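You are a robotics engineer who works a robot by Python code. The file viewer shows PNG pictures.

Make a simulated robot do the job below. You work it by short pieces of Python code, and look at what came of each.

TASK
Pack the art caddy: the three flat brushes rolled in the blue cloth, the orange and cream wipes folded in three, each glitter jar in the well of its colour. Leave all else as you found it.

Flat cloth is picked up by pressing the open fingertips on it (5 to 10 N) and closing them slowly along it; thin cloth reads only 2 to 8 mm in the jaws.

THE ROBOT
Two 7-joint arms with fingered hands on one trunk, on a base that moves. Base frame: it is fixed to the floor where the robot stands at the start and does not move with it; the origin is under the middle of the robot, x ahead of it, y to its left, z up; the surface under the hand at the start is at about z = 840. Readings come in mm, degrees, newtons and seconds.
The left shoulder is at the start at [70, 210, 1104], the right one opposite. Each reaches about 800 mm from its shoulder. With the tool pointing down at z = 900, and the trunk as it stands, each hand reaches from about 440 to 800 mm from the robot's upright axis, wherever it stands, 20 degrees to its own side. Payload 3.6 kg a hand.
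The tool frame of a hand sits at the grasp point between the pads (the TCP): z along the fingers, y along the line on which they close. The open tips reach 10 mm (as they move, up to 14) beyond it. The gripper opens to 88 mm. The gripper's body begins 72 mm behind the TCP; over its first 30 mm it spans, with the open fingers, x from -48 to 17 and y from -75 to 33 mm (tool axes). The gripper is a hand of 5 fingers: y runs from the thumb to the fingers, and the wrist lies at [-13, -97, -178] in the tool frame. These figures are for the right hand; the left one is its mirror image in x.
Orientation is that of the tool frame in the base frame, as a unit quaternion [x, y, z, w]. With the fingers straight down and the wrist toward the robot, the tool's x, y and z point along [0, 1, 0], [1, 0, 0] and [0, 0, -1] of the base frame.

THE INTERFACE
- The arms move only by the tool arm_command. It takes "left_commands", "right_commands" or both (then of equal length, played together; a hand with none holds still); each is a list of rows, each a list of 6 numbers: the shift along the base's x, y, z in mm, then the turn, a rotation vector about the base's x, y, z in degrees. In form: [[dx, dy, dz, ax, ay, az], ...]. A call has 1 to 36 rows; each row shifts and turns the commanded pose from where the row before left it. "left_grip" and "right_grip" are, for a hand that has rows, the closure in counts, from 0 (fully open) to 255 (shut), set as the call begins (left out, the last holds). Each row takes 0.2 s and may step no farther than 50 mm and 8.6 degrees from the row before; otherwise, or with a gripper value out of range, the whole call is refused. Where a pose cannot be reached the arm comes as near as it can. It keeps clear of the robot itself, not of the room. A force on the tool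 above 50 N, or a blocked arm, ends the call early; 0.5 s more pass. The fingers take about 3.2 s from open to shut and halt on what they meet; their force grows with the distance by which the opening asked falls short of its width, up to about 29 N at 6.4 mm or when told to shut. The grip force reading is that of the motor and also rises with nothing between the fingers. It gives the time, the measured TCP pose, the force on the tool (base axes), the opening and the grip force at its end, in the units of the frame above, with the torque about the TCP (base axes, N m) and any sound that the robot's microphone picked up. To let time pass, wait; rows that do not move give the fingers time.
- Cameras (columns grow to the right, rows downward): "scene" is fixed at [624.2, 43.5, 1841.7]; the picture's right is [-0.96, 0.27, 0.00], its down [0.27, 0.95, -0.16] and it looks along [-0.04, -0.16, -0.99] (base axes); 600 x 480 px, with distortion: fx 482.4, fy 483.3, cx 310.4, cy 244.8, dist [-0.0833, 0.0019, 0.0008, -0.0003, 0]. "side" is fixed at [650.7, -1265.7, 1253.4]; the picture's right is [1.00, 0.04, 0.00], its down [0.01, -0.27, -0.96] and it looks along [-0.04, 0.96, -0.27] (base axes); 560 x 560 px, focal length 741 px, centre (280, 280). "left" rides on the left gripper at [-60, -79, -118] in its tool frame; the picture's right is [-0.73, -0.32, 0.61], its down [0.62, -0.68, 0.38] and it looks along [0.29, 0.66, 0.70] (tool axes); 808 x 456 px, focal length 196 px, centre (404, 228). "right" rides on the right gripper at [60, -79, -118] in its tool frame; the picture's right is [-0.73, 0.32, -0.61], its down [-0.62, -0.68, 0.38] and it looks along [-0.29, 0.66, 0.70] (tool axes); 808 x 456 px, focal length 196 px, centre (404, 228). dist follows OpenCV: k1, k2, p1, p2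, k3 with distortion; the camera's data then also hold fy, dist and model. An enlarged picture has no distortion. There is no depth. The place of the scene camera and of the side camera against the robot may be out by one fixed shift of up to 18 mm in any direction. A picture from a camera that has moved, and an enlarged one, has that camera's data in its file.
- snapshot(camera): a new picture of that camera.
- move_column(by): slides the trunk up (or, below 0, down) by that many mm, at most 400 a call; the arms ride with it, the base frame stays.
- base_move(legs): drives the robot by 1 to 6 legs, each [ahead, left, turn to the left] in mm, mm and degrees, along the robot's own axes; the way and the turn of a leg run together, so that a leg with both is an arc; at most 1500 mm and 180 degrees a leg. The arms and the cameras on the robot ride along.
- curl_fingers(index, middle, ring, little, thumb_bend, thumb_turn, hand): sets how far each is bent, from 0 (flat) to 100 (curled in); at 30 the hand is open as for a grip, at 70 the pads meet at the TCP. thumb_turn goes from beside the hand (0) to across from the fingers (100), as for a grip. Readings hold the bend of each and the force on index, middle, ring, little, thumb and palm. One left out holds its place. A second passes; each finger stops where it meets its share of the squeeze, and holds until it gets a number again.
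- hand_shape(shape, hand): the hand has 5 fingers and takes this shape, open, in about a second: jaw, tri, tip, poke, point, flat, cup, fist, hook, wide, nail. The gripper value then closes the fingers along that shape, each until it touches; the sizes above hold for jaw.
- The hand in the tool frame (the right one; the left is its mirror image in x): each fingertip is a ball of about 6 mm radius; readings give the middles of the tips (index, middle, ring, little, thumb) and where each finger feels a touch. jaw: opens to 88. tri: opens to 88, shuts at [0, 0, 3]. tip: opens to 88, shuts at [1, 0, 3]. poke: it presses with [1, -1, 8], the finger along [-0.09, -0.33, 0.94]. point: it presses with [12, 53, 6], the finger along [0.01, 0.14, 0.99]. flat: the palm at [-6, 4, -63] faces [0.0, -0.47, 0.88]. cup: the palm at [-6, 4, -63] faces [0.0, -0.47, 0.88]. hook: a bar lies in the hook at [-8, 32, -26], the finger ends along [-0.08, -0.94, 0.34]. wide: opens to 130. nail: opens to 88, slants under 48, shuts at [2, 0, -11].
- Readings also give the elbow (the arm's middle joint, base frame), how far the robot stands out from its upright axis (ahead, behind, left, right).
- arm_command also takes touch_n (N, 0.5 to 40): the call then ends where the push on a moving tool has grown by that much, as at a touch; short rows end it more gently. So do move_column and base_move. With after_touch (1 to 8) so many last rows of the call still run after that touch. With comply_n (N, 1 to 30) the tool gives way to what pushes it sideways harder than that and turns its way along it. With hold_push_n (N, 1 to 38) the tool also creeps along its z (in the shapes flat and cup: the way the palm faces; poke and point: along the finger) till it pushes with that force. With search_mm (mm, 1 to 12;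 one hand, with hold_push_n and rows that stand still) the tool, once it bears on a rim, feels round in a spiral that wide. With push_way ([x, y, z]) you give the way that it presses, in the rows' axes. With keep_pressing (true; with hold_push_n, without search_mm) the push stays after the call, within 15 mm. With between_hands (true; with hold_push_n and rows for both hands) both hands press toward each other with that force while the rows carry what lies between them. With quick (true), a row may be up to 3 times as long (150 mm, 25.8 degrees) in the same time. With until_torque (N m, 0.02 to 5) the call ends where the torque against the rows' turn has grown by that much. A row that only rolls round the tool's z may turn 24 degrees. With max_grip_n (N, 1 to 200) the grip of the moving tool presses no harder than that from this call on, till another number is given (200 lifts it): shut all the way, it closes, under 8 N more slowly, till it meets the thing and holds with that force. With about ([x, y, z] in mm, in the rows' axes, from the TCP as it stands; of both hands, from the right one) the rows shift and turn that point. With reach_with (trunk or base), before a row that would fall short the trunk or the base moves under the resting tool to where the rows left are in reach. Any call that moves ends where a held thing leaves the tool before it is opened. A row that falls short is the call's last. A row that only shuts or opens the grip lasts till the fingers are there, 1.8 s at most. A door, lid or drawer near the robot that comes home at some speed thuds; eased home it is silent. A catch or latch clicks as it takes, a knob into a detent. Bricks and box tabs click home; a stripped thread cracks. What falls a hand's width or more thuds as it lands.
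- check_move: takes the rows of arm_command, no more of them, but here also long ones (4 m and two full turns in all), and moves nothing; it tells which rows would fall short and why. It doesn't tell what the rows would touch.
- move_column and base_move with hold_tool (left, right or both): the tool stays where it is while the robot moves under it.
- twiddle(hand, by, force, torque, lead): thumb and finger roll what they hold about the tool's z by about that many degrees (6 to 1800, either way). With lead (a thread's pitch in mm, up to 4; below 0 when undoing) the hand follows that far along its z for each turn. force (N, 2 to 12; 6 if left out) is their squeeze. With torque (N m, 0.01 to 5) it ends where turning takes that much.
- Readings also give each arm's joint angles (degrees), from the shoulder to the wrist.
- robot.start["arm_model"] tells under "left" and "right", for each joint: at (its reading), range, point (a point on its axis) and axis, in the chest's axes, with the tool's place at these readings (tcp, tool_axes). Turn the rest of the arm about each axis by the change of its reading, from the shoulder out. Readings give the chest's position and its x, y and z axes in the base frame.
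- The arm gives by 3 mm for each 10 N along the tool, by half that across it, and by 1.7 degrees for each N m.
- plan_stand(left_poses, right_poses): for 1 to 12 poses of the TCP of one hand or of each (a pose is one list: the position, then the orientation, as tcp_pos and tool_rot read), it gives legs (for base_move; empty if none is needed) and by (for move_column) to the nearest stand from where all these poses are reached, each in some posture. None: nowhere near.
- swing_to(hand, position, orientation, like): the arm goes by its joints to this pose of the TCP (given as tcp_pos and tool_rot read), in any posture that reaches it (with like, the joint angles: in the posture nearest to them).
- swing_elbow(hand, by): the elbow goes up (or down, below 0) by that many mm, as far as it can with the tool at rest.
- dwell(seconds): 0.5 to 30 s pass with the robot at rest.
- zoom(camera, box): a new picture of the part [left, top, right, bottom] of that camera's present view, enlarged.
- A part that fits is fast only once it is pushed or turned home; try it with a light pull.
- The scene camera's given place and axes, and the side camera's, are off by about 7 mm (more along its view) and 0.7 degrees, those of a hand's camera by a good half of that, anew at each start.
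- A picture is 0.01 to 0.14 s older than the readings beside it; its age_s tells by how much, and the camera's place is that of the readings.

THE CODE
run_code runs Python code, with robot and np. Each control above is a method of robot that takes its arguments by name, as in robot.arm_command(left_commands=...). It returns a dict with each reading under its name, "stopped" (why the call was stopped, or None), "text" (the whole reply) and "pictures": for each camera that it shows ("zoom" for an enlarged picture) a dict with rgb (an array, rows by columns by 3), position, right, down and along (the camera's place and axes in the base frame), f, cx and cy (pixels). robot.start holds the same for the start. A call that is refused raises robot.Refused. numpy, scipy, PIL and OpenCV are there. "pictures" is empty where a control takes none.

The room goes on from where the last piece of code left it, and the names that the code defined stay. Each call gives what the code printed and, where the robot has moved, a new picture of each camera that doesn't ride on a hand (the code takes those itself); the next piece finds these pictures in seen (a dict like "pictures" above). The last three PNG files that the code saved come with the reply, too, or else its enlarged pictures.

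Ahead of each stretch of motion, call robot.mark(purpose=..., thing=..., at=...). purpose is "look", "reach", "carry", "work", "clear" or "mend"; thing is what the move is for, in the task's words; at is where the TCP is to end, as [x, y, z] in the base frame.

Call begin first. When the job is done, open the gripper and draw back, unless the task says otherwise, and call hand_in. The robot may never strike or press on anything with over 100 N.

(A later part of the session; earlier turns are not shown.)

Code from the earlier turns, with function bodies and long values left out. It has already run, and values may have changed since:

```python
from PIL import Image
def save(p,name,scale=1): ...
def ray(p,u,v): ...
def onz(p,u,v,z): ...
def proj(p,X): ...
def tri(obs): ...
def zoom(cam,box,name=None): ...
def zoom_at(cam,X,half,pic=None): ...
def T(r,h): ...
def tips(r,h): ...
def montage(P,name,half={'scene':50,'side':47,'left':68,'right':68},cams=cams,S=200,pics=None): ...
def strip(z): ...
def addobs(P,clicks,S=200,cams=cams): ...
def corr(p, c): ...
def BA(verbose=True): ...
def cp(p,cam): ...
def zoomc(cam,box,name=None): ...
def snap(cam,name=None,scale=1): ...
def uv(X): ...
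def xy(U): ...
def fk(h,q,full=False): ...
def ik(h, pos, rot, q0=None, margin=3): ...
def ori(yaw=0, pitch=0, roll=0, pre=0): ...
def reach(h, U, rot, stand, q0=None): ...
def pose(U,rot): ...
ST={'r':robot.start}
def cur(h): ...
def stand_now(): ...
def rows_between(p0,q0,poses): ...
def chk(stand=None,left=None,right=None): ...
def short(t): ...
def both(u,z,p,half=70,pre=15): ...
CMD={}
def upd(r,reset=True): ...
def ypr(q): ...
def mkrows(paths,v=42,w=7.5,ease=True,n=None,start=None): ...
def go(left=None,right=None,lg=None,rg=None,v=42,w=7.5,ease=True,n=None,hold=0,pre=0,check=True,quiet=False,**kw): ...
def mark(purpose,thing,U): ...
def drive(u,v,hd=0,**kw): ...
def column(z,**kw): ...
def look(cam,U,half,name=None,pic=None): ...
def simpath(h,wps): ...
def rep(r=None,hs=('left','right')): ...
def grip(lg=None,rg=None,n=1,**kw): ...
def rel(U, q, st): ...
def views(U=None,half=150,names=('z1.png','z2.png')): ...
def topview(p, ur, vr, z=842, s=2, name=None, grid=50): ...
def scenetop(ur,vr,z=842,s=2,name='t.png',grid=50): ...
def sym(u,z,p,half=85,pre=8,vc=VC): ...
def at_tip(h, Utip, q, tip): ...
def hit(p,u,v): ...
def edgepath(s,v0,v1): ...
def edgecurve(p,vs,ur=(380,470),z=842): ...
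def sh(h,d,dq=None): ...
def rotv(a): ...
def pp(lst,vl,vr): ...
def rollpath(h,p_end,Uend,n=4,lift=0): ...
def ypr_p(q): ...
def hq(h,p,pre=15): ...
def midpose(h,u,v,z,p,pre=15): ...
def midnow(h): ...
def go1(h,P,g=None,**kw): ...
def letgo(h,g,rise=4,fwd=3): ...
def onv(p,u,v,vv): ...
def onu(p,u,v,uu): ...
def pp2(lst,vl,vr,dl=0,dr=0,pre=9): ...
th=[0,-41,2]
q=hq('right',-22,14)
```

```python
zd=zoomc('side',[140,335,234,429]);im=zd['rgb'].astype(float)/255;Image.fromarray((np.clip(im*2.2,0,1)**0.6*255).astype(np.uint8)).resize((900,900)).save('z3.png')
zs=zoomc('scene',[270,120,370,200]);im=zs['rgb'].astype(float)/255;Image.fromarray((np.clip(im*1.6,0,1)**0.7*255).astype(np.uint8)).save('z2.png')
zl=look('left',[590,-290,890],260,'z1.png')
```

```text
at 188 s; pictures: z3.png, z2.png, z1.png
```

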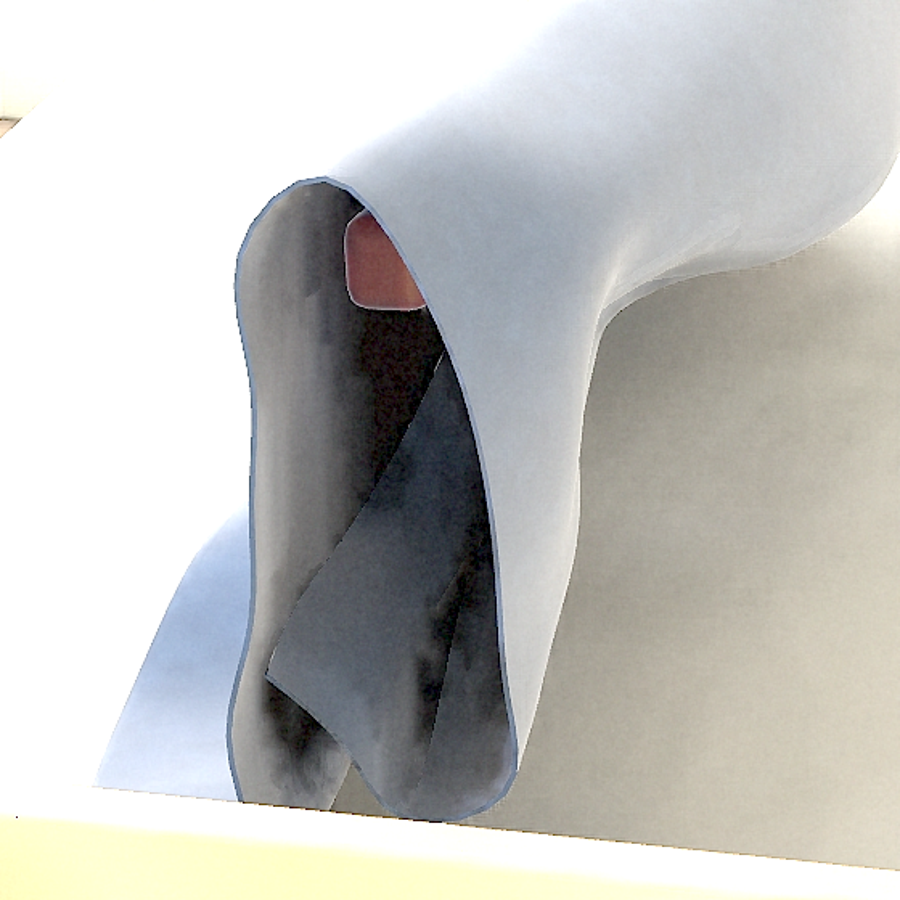

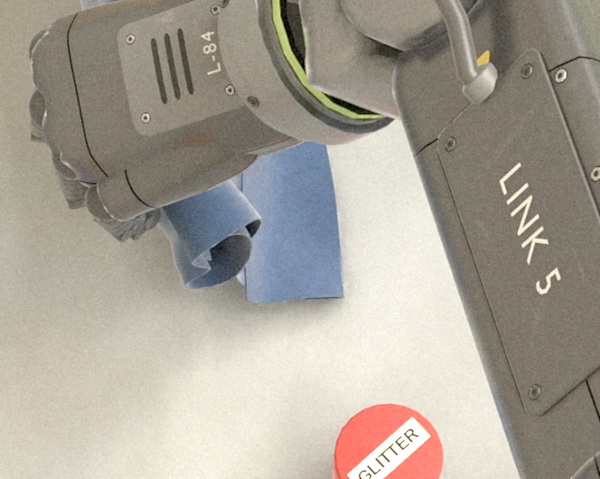

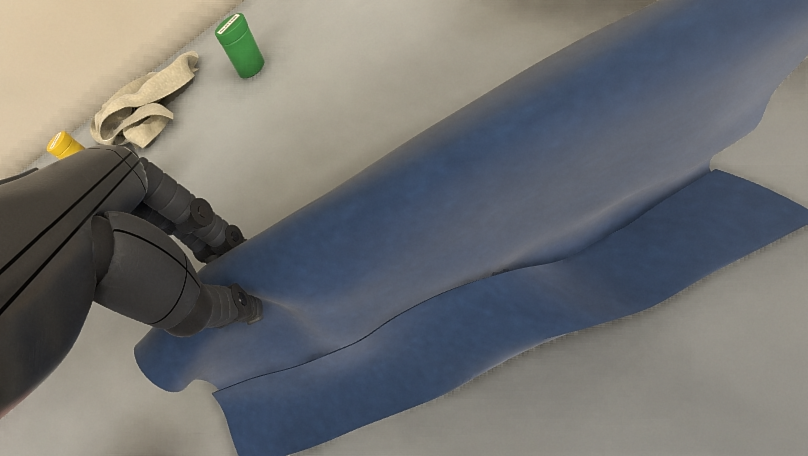

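```python
r=go(left=[([606,-208,885],ori(4,-2,-10)),([608,-208,858],ori(3,-2,-10))],right=[([600,-385,945],hq('right',-4,20)),([600,-378,915],hq('right',-3,22))],rg=20,v=12,w=3)
zr=look('right',[600,-330,860],220,'z1.png');zs=scenetop((440,680),(-460,-110),z=860,s=2,grid=25)
zd=zoomc('side',[120,320,260,460]);im=zd['rgb'].astype(float)/255;Image.fromarray((np.clip(im*1.5,0,1)**0.7*255).astype(np.uint8)).save('z3.png')
```

```text
>> left_touch [[-10.1, -1.3, 3.7], [5.2, 0.6, 5.2], [19.5, -2.2, 1.1], None, [-1.0, -18.5, 4.9]]
L t=189.6 uv [ 607.8 -208.2  857.3] ypr [  3.   -1.9 -10.1] F [-0.  -0.5  0.9] w 0.0 g 13.8 ff [11.8, 8.0, 1.1, 0.1, 21.1, 0.0] q [72, 37, -110, 108, 20, -59, 107] elz 1157.0
R t=189.6 uv [ 600.5 -378.   915. ] ypr [22.2 -2.9 -1. ] F [-0.1 -0.   0. ] w 79.6 g 0.1 ff [0.0, 0.1, 0.0, 0.0, 0.0, 0.0] q [60, 44, -86, 116, 29, -62, 60] elz 1131.0
at 190 s; pictures: scene, side, z1.png, t.png, z3.png
```

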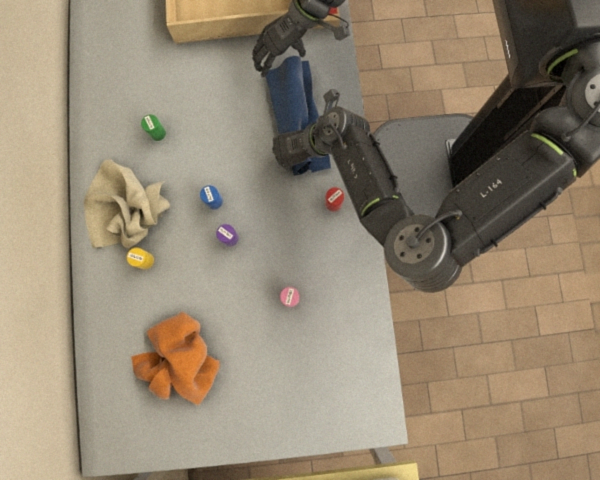

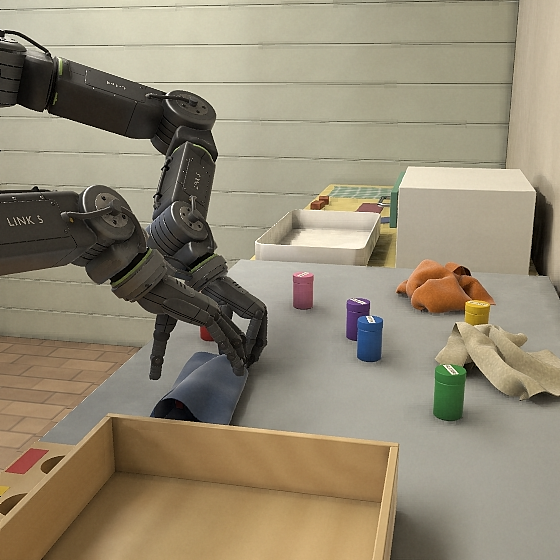

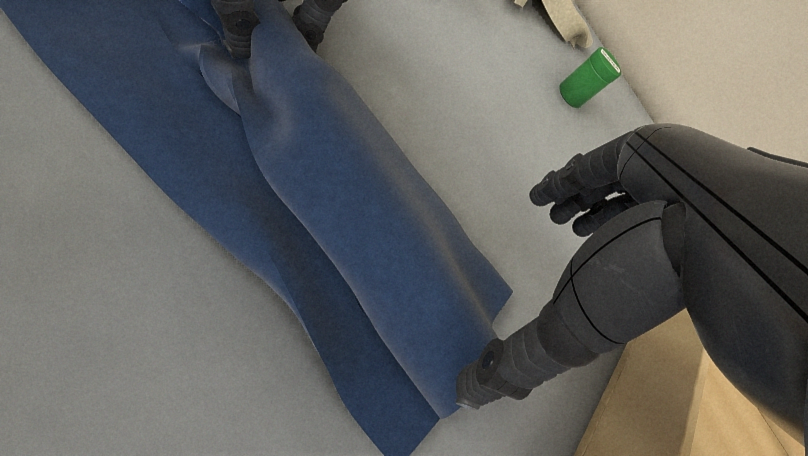

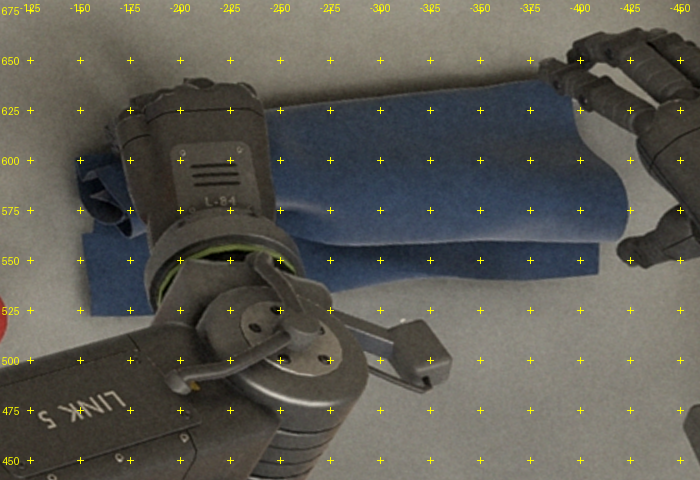

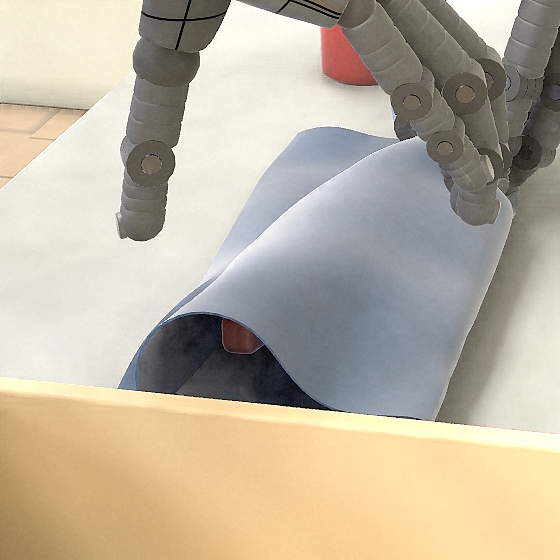

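```python
zd=zoomc('side',[145,345,239,439]);im=zd['rgb'].astype(float)/255;Image.fromarray((np.clip(im*3,0,1)**0.6*255).astype(np.uint8)).resize((1120,1120),Image.BICUBIC).save('z3.png')
zr=look('right',[590,-380,860],110);im=zr['rgb'].astype(float)/255;Image.fromarray((np.clip(im*1.6,0,1)**0.8*255).astype(np.uint8)).save('z1.png')
zl=look('left',[590,-330,860],200);im=zl['rgb'].astype(float)/255;Image.fromarray((np.clip(im*1.6,0,1)**0.8*255).astype(np.uint8)).save('z2.png')
```

```text
at 190 s; pictures: z3.png, z1.png, z2.png
```

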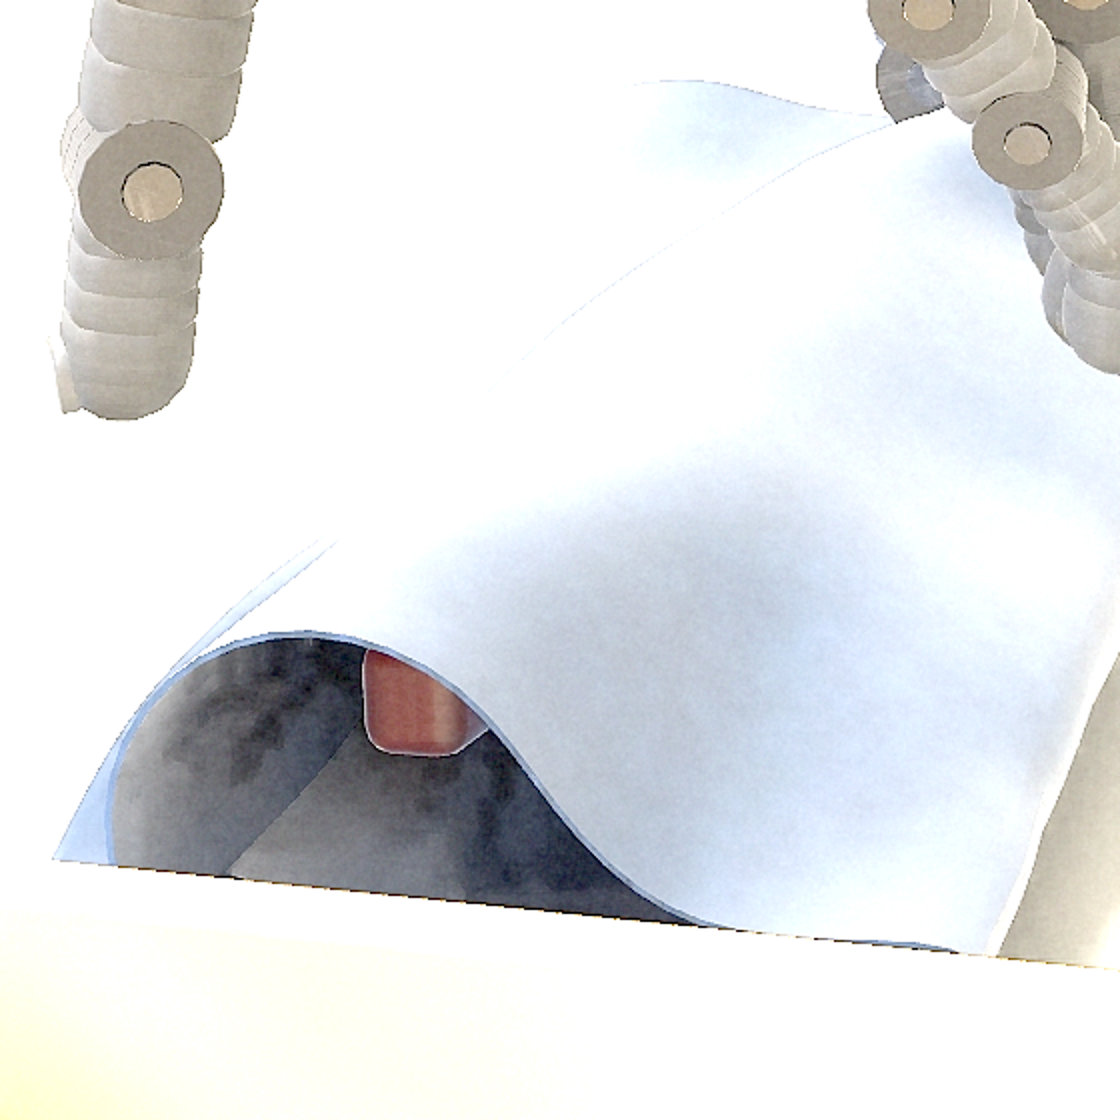

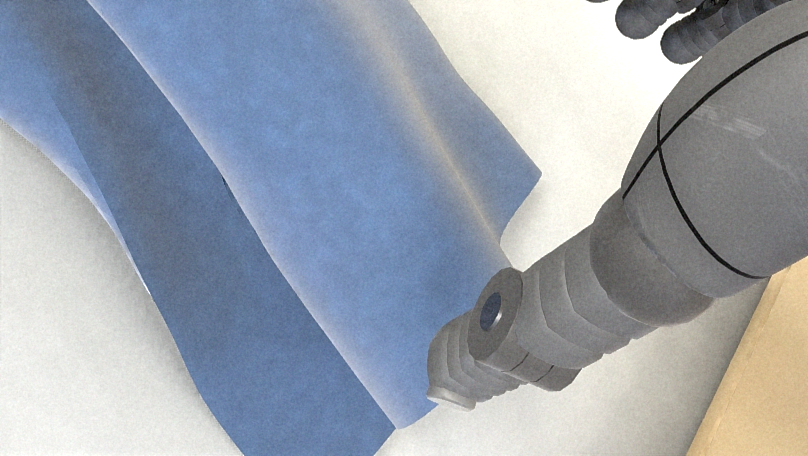

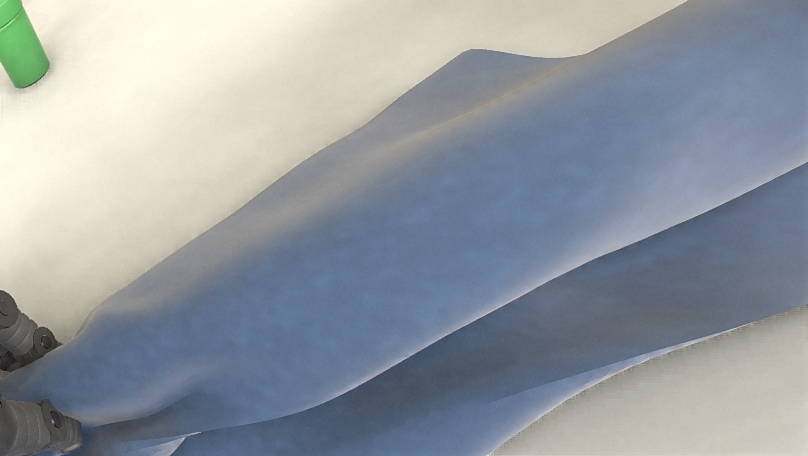

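```python
r=go(left=[([630,-208,863],ori(3,-2,-9)),([653,-208,858],ori(3,-2,-8))],right=[([622,-372,915],hq('right',-3,20)),([645,-366,905],hq('right',-2,18))],v=12,w=3)
zr=look('right',[640,-330,860],220,'z1.png');zs=scenetop((480,720),(-460,-110),z=860,s=2,grid=25)
zd=zoomc('side',[160,320,300,460]);im=zd['rgb'].astype(float)/255;Image.fromarray((np.clip(im*1.8,0,1)**0.7*255).astype(np.uint8)).save('z3.png')
```

```text
>> left_touch [[-9.5, -1.8, 2.8], [4.8, 1.3, 6.4], [19.0, -1.4, 0.9], None, [-1.2, -17.1, 3.9]]
L t=191.4 uv [ 652.9 -207.7  857.4] ypr [ 2.9 -1.8 -8.5] F [-0.6 -0.4 -0.2] w 0.0 g 14.2 ff [11.2, 8.2, 1.2, 0.1, 21.1, 0.0] q [74, 33, -110, 98, 26, -54, 102] elz 1164.0
R t=191.4 uv [ 645.2 -365.4  905.3] ypr [18.2 -2.  -0.5] F [-0.2  0.2  0.2] w 79.6 g 0.1 ff [0.0, 0.0, 0.0, 0.1, 0.0, 0.0] q [61, 37, -84, 104, 32, -61, 59] elz 1124.0
at 193 s; pictures: scene, side, z1.png, t.png, z3.png
```

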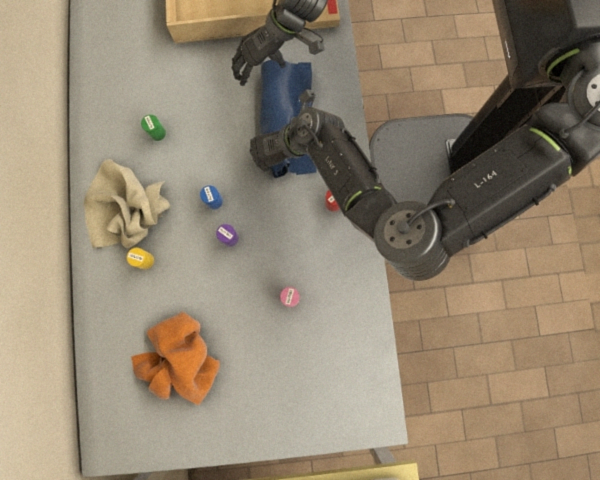

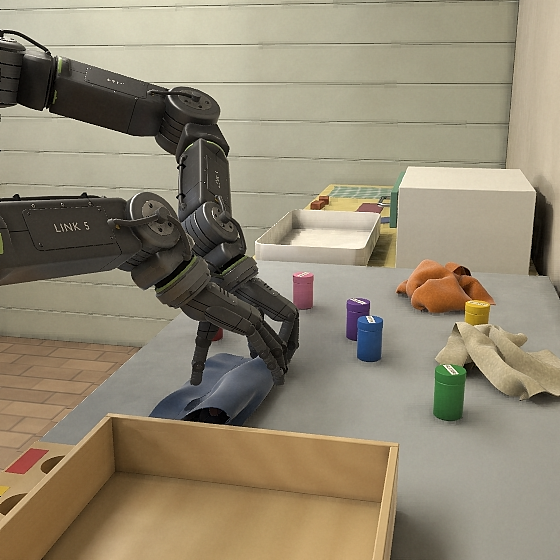

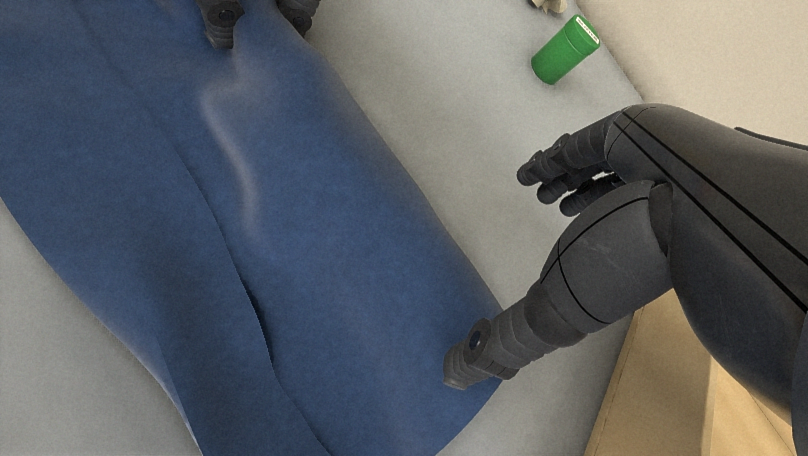

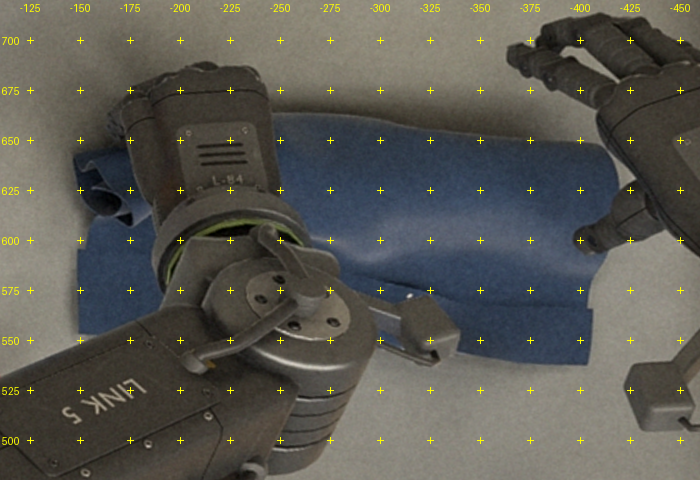

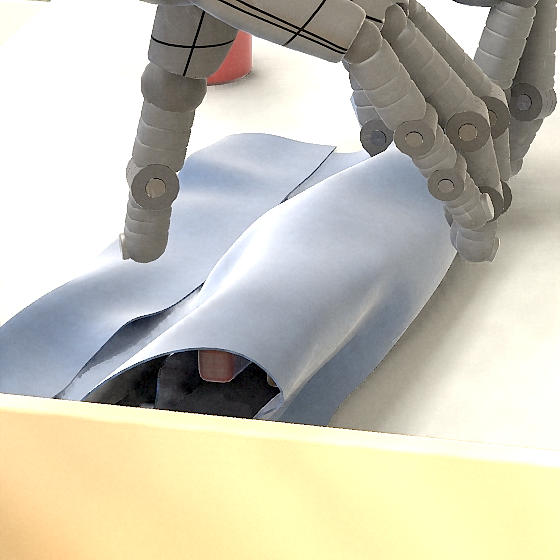

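```python
mark('work','brushes in the blue cloth',[625,-357,853])
go1('right',[([630,-358,888],hq('right',-2,17)),([625,-357,853.5],hq('right',-2,16))],62,v=10,quiet=True)
r=grip(rg=255,max_grip_n=16)
print(uv(tips(ST['r'],'right'))[[0,1,2,4]])
zr=look('right',[640,-330,860],220,'z1.png');zs=scenetop((480,720),(-460,-110),z=860,s=2,grid=25)
zd=zoomc('side',[160,320,300,460]);im=zd['rgb'].astype(float)/255;Image.fromarray((np.clip(im*1.8,0,1)**0.7*255).astype(np.uint8)).save('z3.png')
```

```text
>> left_mean force [-0.79, -0.08, 0.2]
  >> left_touch [[-5.1, 1.4, 4.4], [7.1, 3.5, 7.1], [20.0, -2.7, 2.7], None, [2.0, -17.5, 4.4]]
  >> right_mean force [0.65, -0.04, 0.69]
  >> right_touch [[7.2, 13.0, -9.2], None, None, None, [1.0, -12.1, -13.1]]
R t=198.6 uv [ 625.6 -357.   854. ] ypr [15.9 -1.9 -0.6] F [ 1.3 -1.1  0.9] w 6.5 g 16.1 ff [8.5, 0.0, 0.0, 0.0, 7.1, 0.0] q [55, 35, -86, 102, 23, -60, 66] elz 1096.0
[[ 633.  -350.3  851.3]
 [ 627.9 -365.6  852.2]
 [ 633.  -379.3  854. ]
 [ 616.2 -357.4  852.8]]
at 199 s; pictures: scene, side, z1.png, t.png, z3.png
```

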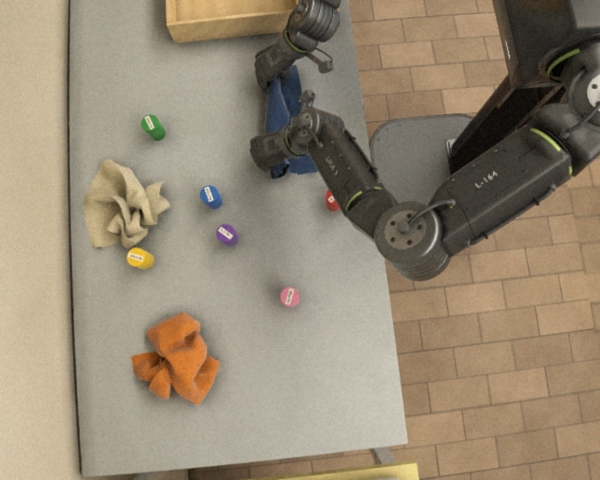

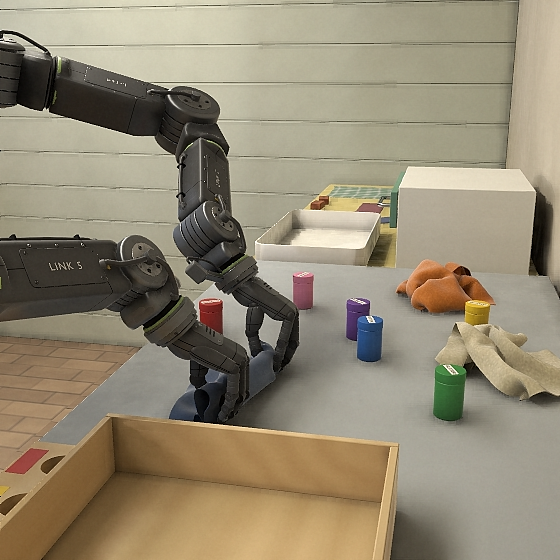

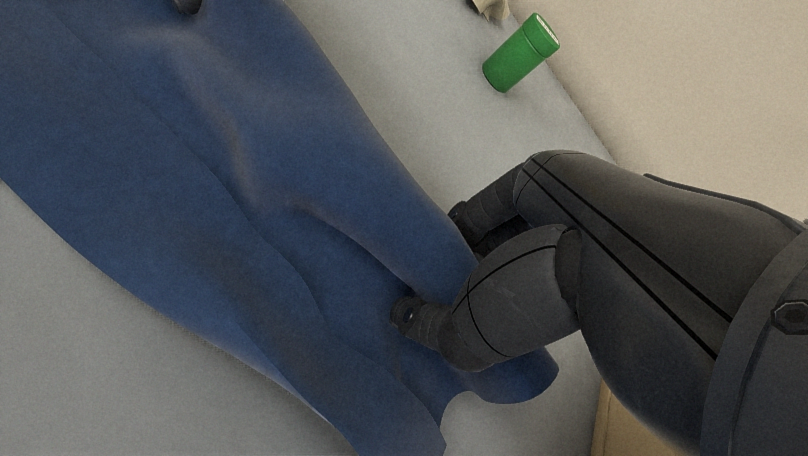

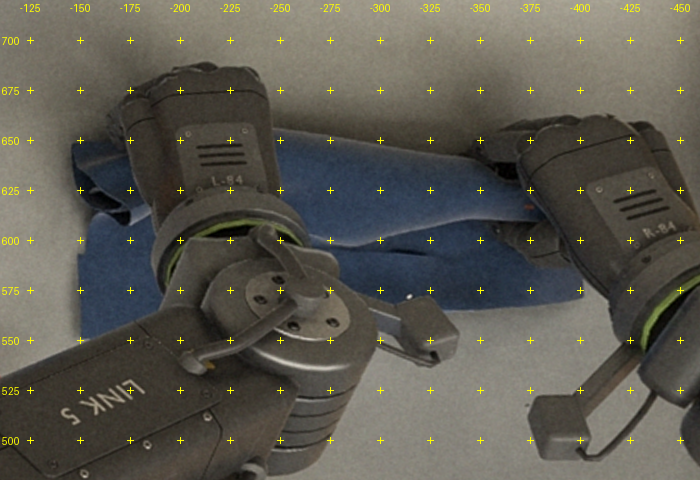

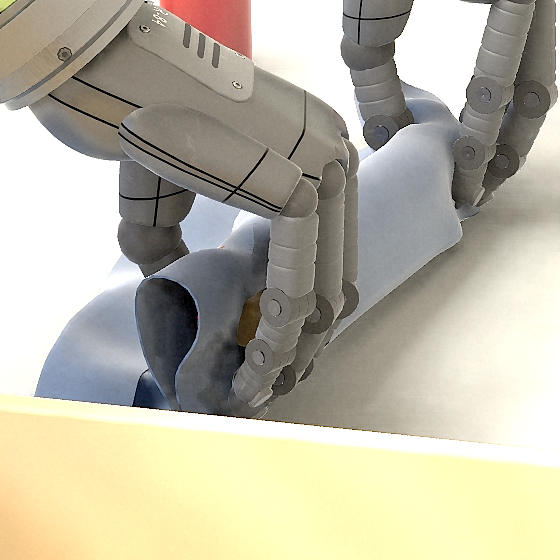

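```python
for h in('left','right'): CMD[h]=cur(h)
r=go(left=[([648,-208,880],ori(2,-2,-7)),([640,-208,905],ori(1,-2,-6))],right=[([628,-357,872],hq('right',-2,16)),([634,-357,895],hq('right',-2,16))],v=10,w=3)
zr=look('right',[640,-300,890],240,'z1.png');zs=scenetop((480,720),(-460,-110),z=900,s=2,grid=25)
zd=zoomc('side',[160,300,300,440]);im=zd['rgb'].astype(float)/255;Image.fromarray((np.clip(im*1.8,0,1)**0.7*255).astype(np.uint8)).resize((840,840)).save('z3.png')
```

```text
>> left_touch [[-6.2, 3.5, 4.2], [6.8, 3.0, 7.6], [20.4, -3.3, 5.4], None, [0.0, -16.2, 4.5]]
  >> right_touch [[8.0, 12.2, -8.7], None, None, None, [1.6, -11.8, -14.7]]
L t=201.3 uv [ 640.3 -207.5  903.3] ypr [ 1.3 -1.8 -6. ] F [ 0.7  4.4 -1.6] w 0.0 g 20.1 ff [15.4, 9.5, 7.0, 0.0, 23.0, 0.0] q [80, 35, -110, 106, 31, -60, 99] elz 1193.0
R t=201.3 uv [ 633.7 -358.7  894.3] ypr [16.2 -2.1 -0.6] F [-0.2 -4.9 -0.8] w 4.8 g 16.4 ff [8.9, 0.0, 0.1, 0.0, 6.5, 0.0] q [60, 36, -85, 105, 28, -63, 64] elz 1116.0
at 202 s; pictures: scene, side, z1.png, t.png, z3.png
```

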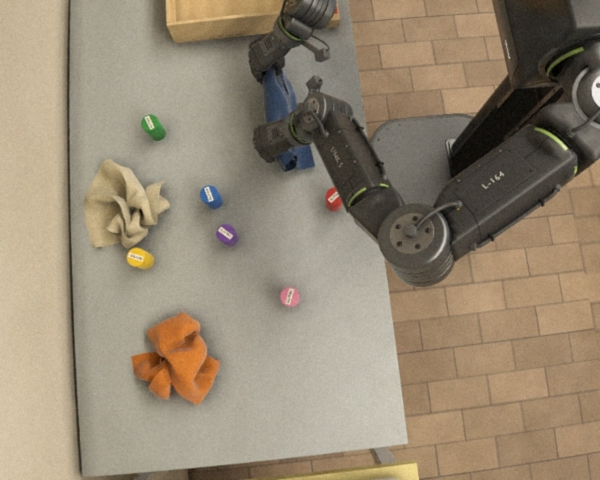

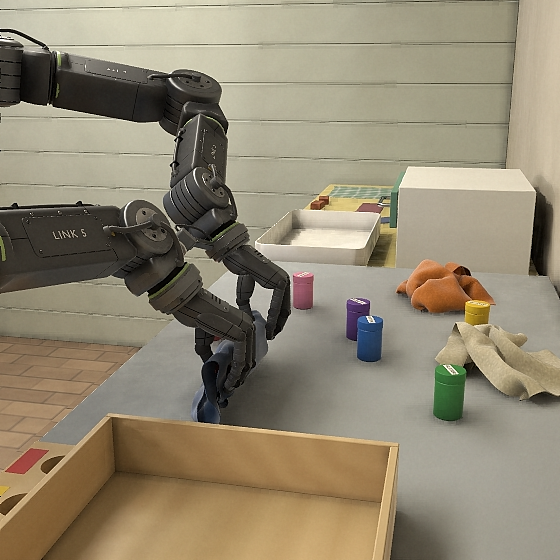

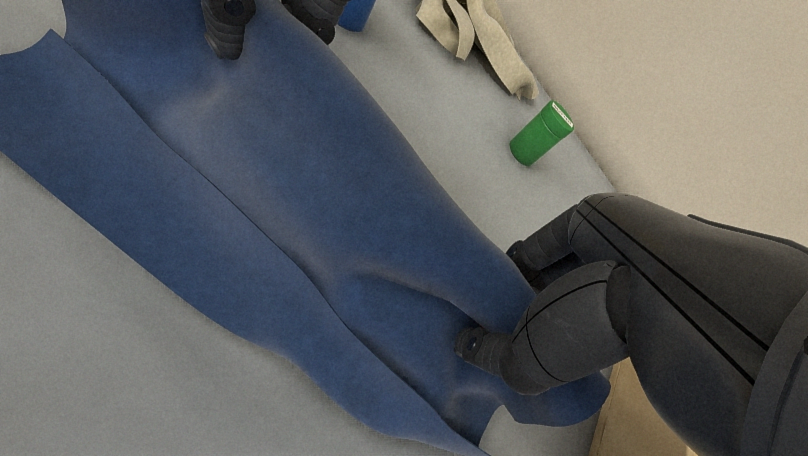

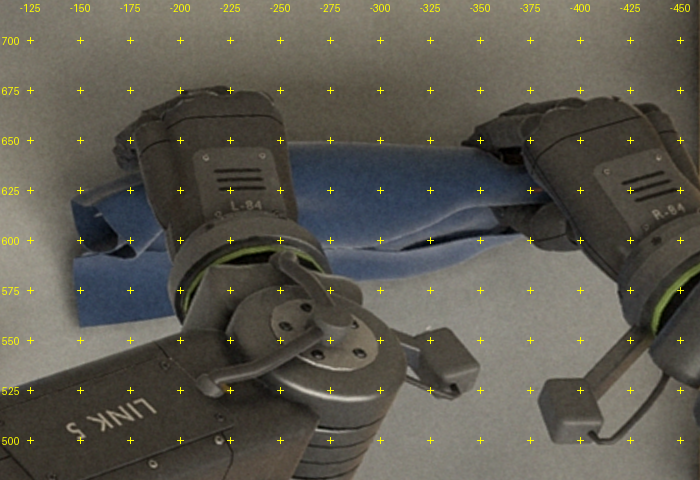

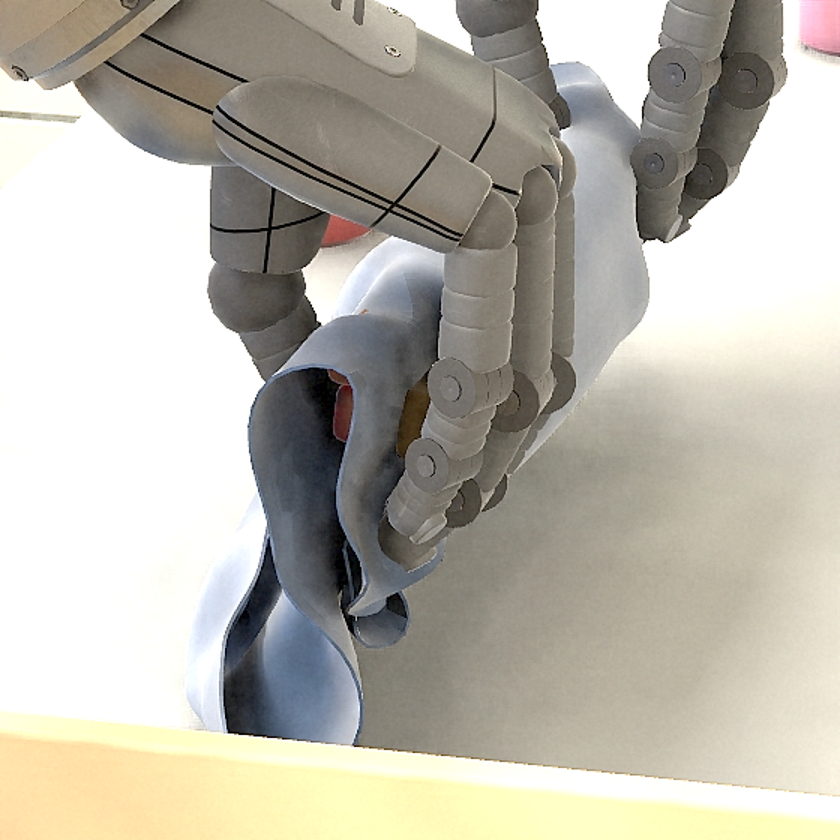

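```python
r=go(left=[([660,-209,945],ori(1,-2,-6)),([680,-209,982],ori(1,-2,-6))],right=[([654,-357,936],hq('right',-2,16)),([674,-357,973],hq('right',-2,16))],v=20,w=3)
zr=look('right',[670,-300,930],300,'z1.png');zl=look('left',[670,-280,930],300,'z2.png')
zd=zoomc('side',[170,260,350,440]);im=zd['rgb'].astype(float)/255;Image.fromarray((np.clip(im*1.5,0,1)**0.7*255).astype(np.uint8)).resize((840,840)).save('z3.png')
```

```text
>> left_touch [[-5.8, 3.0, 4.4], [7.7, 4.1, 6.6], [19.7, -2.5, 4.6], None, [0.5, -16.1, 3.7]]
  >> right_touch [[8.1, 12.0, -8.5], None, None, None, [2.2, -12.1, -14.0]]
L t=203.3 uv [ 680.7 -207.8  980.1] ypr [ 1.4 -1.9 -6.1] F [-0.2  5.7 -1.4] w 0.0 g 19.9 ff [15.3, 9.5, 7.4, 0.0, 23.1, 0.0] q [89, 35, -106, 103, 45, -61, 89] elz 1237.0
R t=203.3 uv [ 674.1 -358.7  972.3] ypr [16.  -2.  -0.7] F [-0.3 -6.1 -0.4] w 4.8 g 16.1 ff [9.4, 0.1, 0.0, 0.0, 6.5, 0.0] q [69, 35, -81, 102, 40, -67, 56] elz 1155.0
at 205 s; pictures: scene, side, z1.png, z2.png, z3.png
```

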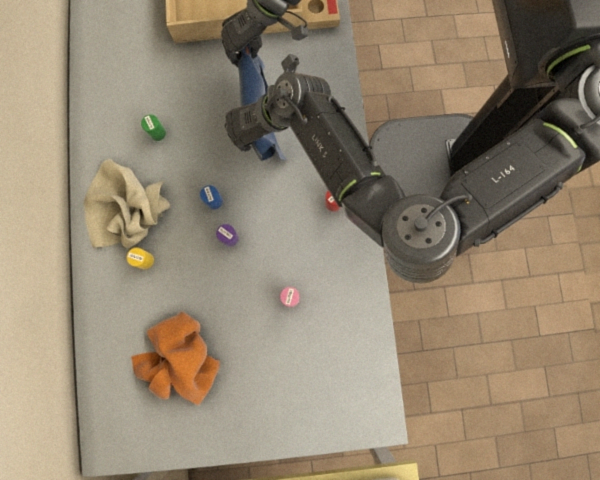

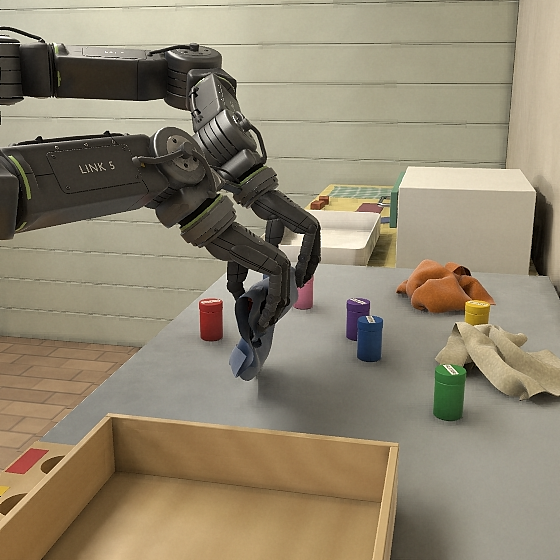

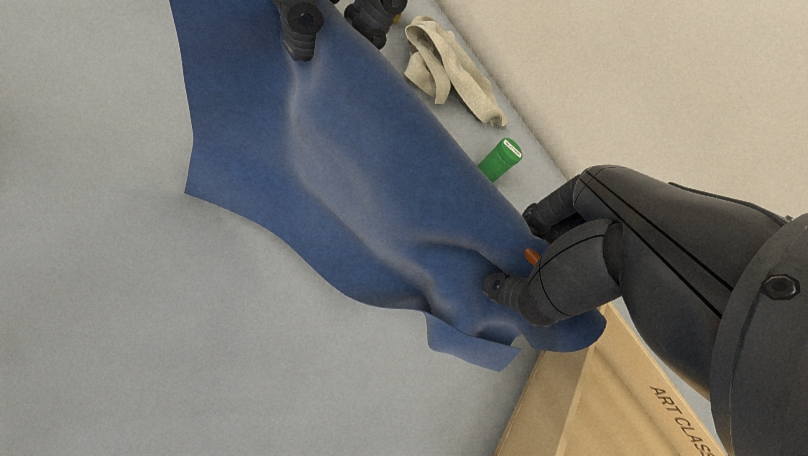

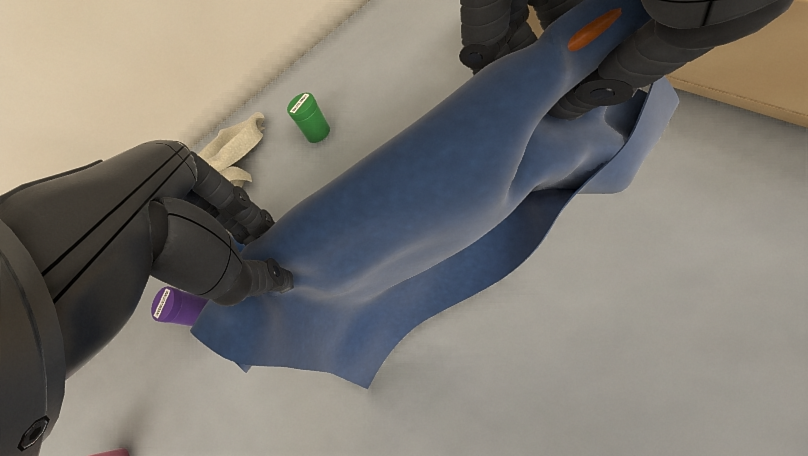

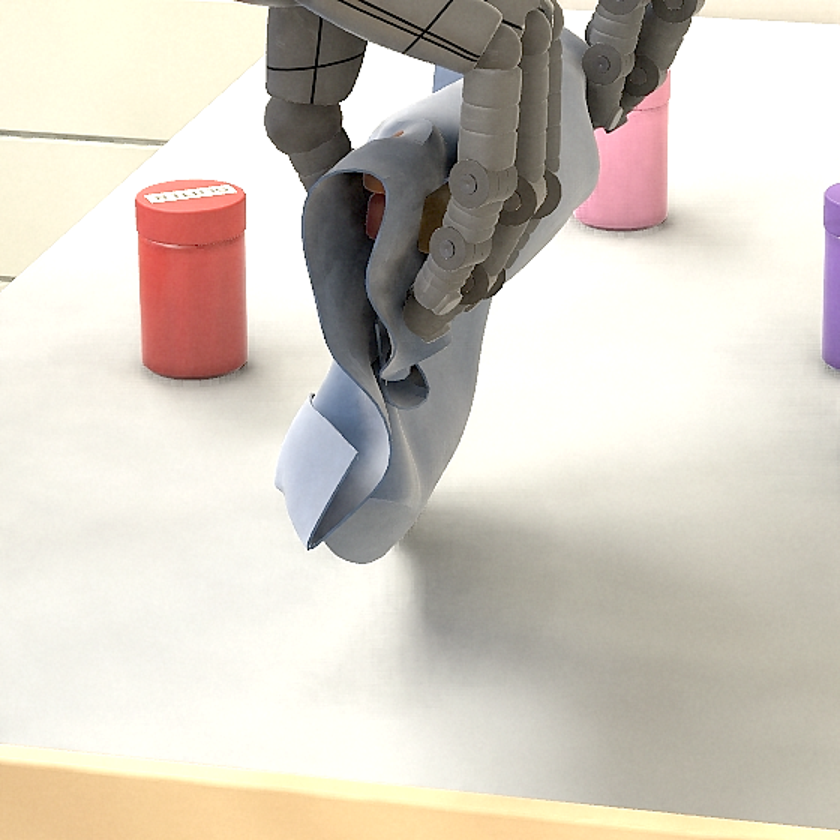

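```python
def lq(p): return rotv(p+2)*ori(1,-2,-6)
P=[(655,948,0),(615,908,8),(575,876,22),(556,862,35)]
r=go(left=[([u+3,-211,z+2],lq(p)) for u,z,p in P],right=[([u-2,-356,z-2+(2 if z<870 else 0)],hq('right',p,16)) for u,z,p in P],v=22,w=5)
zr=look('right',[570,-300,850],240,'z1.png');zs=scenetop((480,720),(-460,-110),z=855,s=2,grid=25)
zd=zoomc('side',[110,300,290,480]);im=zd['rgb'].astype(float)/255;Image.fromarray((np.clip(im*1.5,0,1)**0.7*255).astype(np.uint8)).resize((840,840)).save('z3.png')
```

```text
>> left_touch [[-6.3, 3.5, 3.5], [8.4, 3.2, 7.4], [20.2, -3.3, 5.7], None, [0.2, -16.4, 3.7]]
  >> right_touch [[8.3, 11.2, -8.4], None, None, None, [0.6, -11.9, -14.7]]
L t=211.4 uv [ 559.4 -209.3  862.7] ypr [ 1.6 35.  -4.9] F [-0.7  7.8  0.6] w 0.0 g 20.0 ff [15.7, 9.0, 8.0, 0.0, 23.9, 0.0] q [80, 31, -110, 94, 77, -62, 72] elz 1187.0
R t=211.4 uv [ 554.6 -358.6  861.6] ypr [19.3 33.  11.1] F [ 0.1 -7.8  1.2] w 4.8 g 15.9 ff [9.7, 0.1, 0.0, 0.0, 5.4, 0.1] q [63, 32, -88, 93, 70, -70, 49] elz 1125.0
at 213 s; pictures: scene, side, z1.png, t.png, z3.png
```

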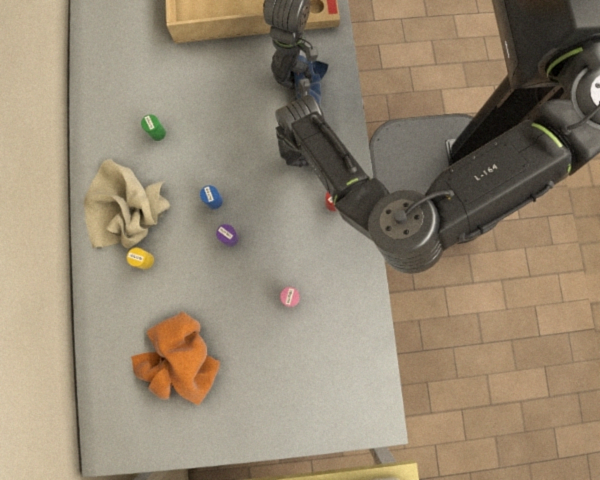

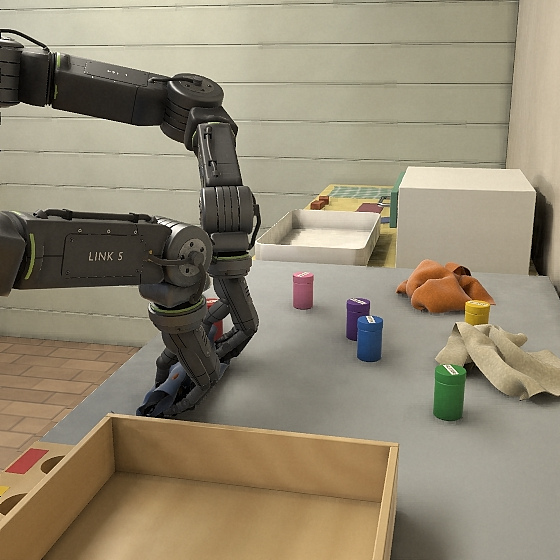

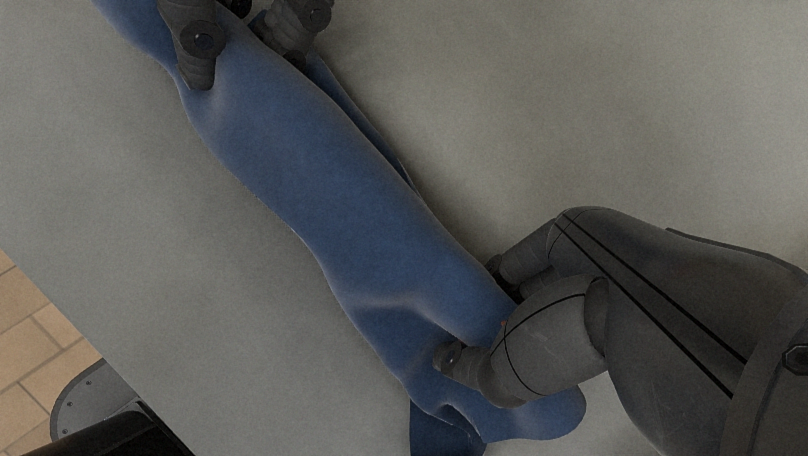

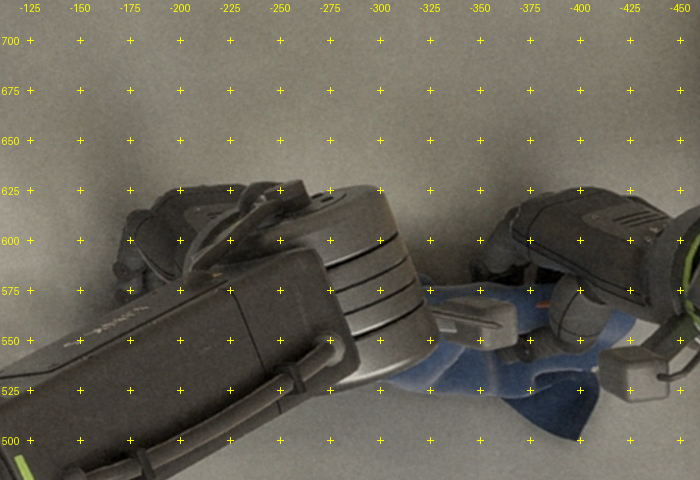

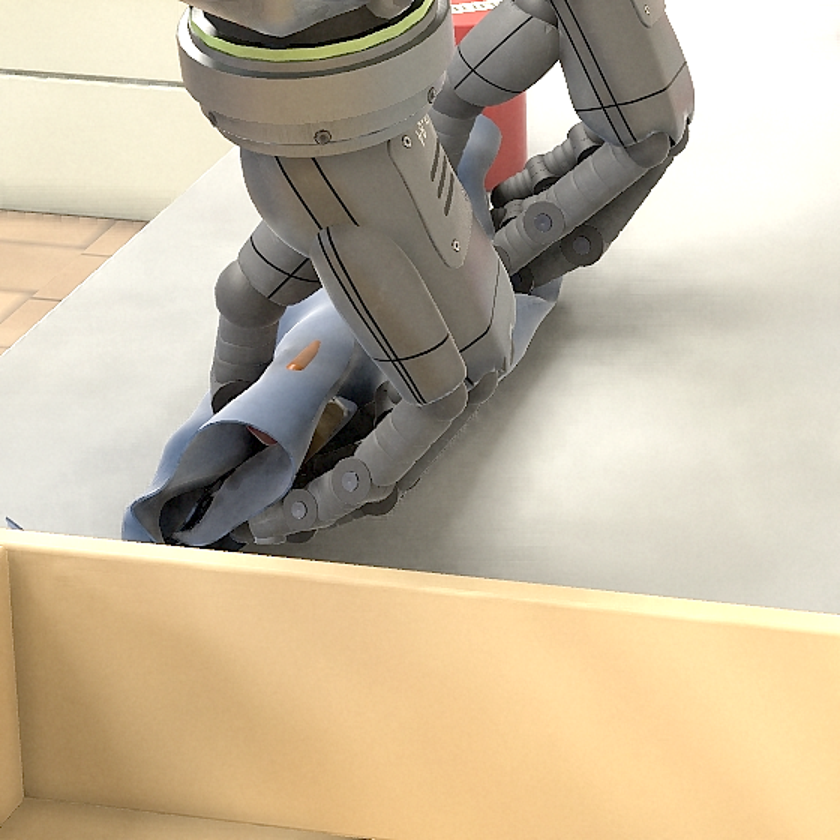

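```python
for h in('left','right'): CMD[h]=cur(h)
mark('clear','brushes in the blue cloth',[560,-287,940])
go(left=[sh('left',[2,0,9])],right=[sh('right',[2,0,9])],lg=105,rg=105,n=6,hold=1,quiet=True)
r=go(left=[([562,-205,895],hq('left',22,5)),([560,-170,965],hq('left',5,15))],right=[([560,-362,895],hq('right',22,16)),([560,-410,965],hq('right',5,20))],v=30)
zr=look('right',[570,-300,850],200,'z1.png');zs=scenetop((470,670),(-460,-110),z=855,s=3,grid=25)
zd=zoomc('side',[100,300,260,460]);im=zd['rgb'].astype(float)/255;Image.fromarray((np.clip(im*1.5,0,1)**0.7*255).astype(np.uint8)).resize((840,840)).save('z3.png')
```

```text
L t=218.7 uv [ 559.8 -172.1  964.9] ypr [-15.4   4.6  -1.3] F [-0.4 -0.5 -0.1] w 51.3 g 0.0 ff [0.0, 0.0, 0.0, 0.0, 0.1, 0.0] q [92, 48, -112, 126, 45, -60, 78] elz 1244.0
R t=218.7 uv [ 559.4 -407.5  965.1] ypr [20.3  5.   1.8] F [ 0.1  0.6 -0.1] w 52.7 g 0.0 ff [0.1, 0.0, 0.1, 0.0, 0.0, 0.0] q [72, 52, -90, 126, 46, -66, 62] elz 1183.0
at 219 s; pictures: scene, side, z1.png, t.png, z3.png
```

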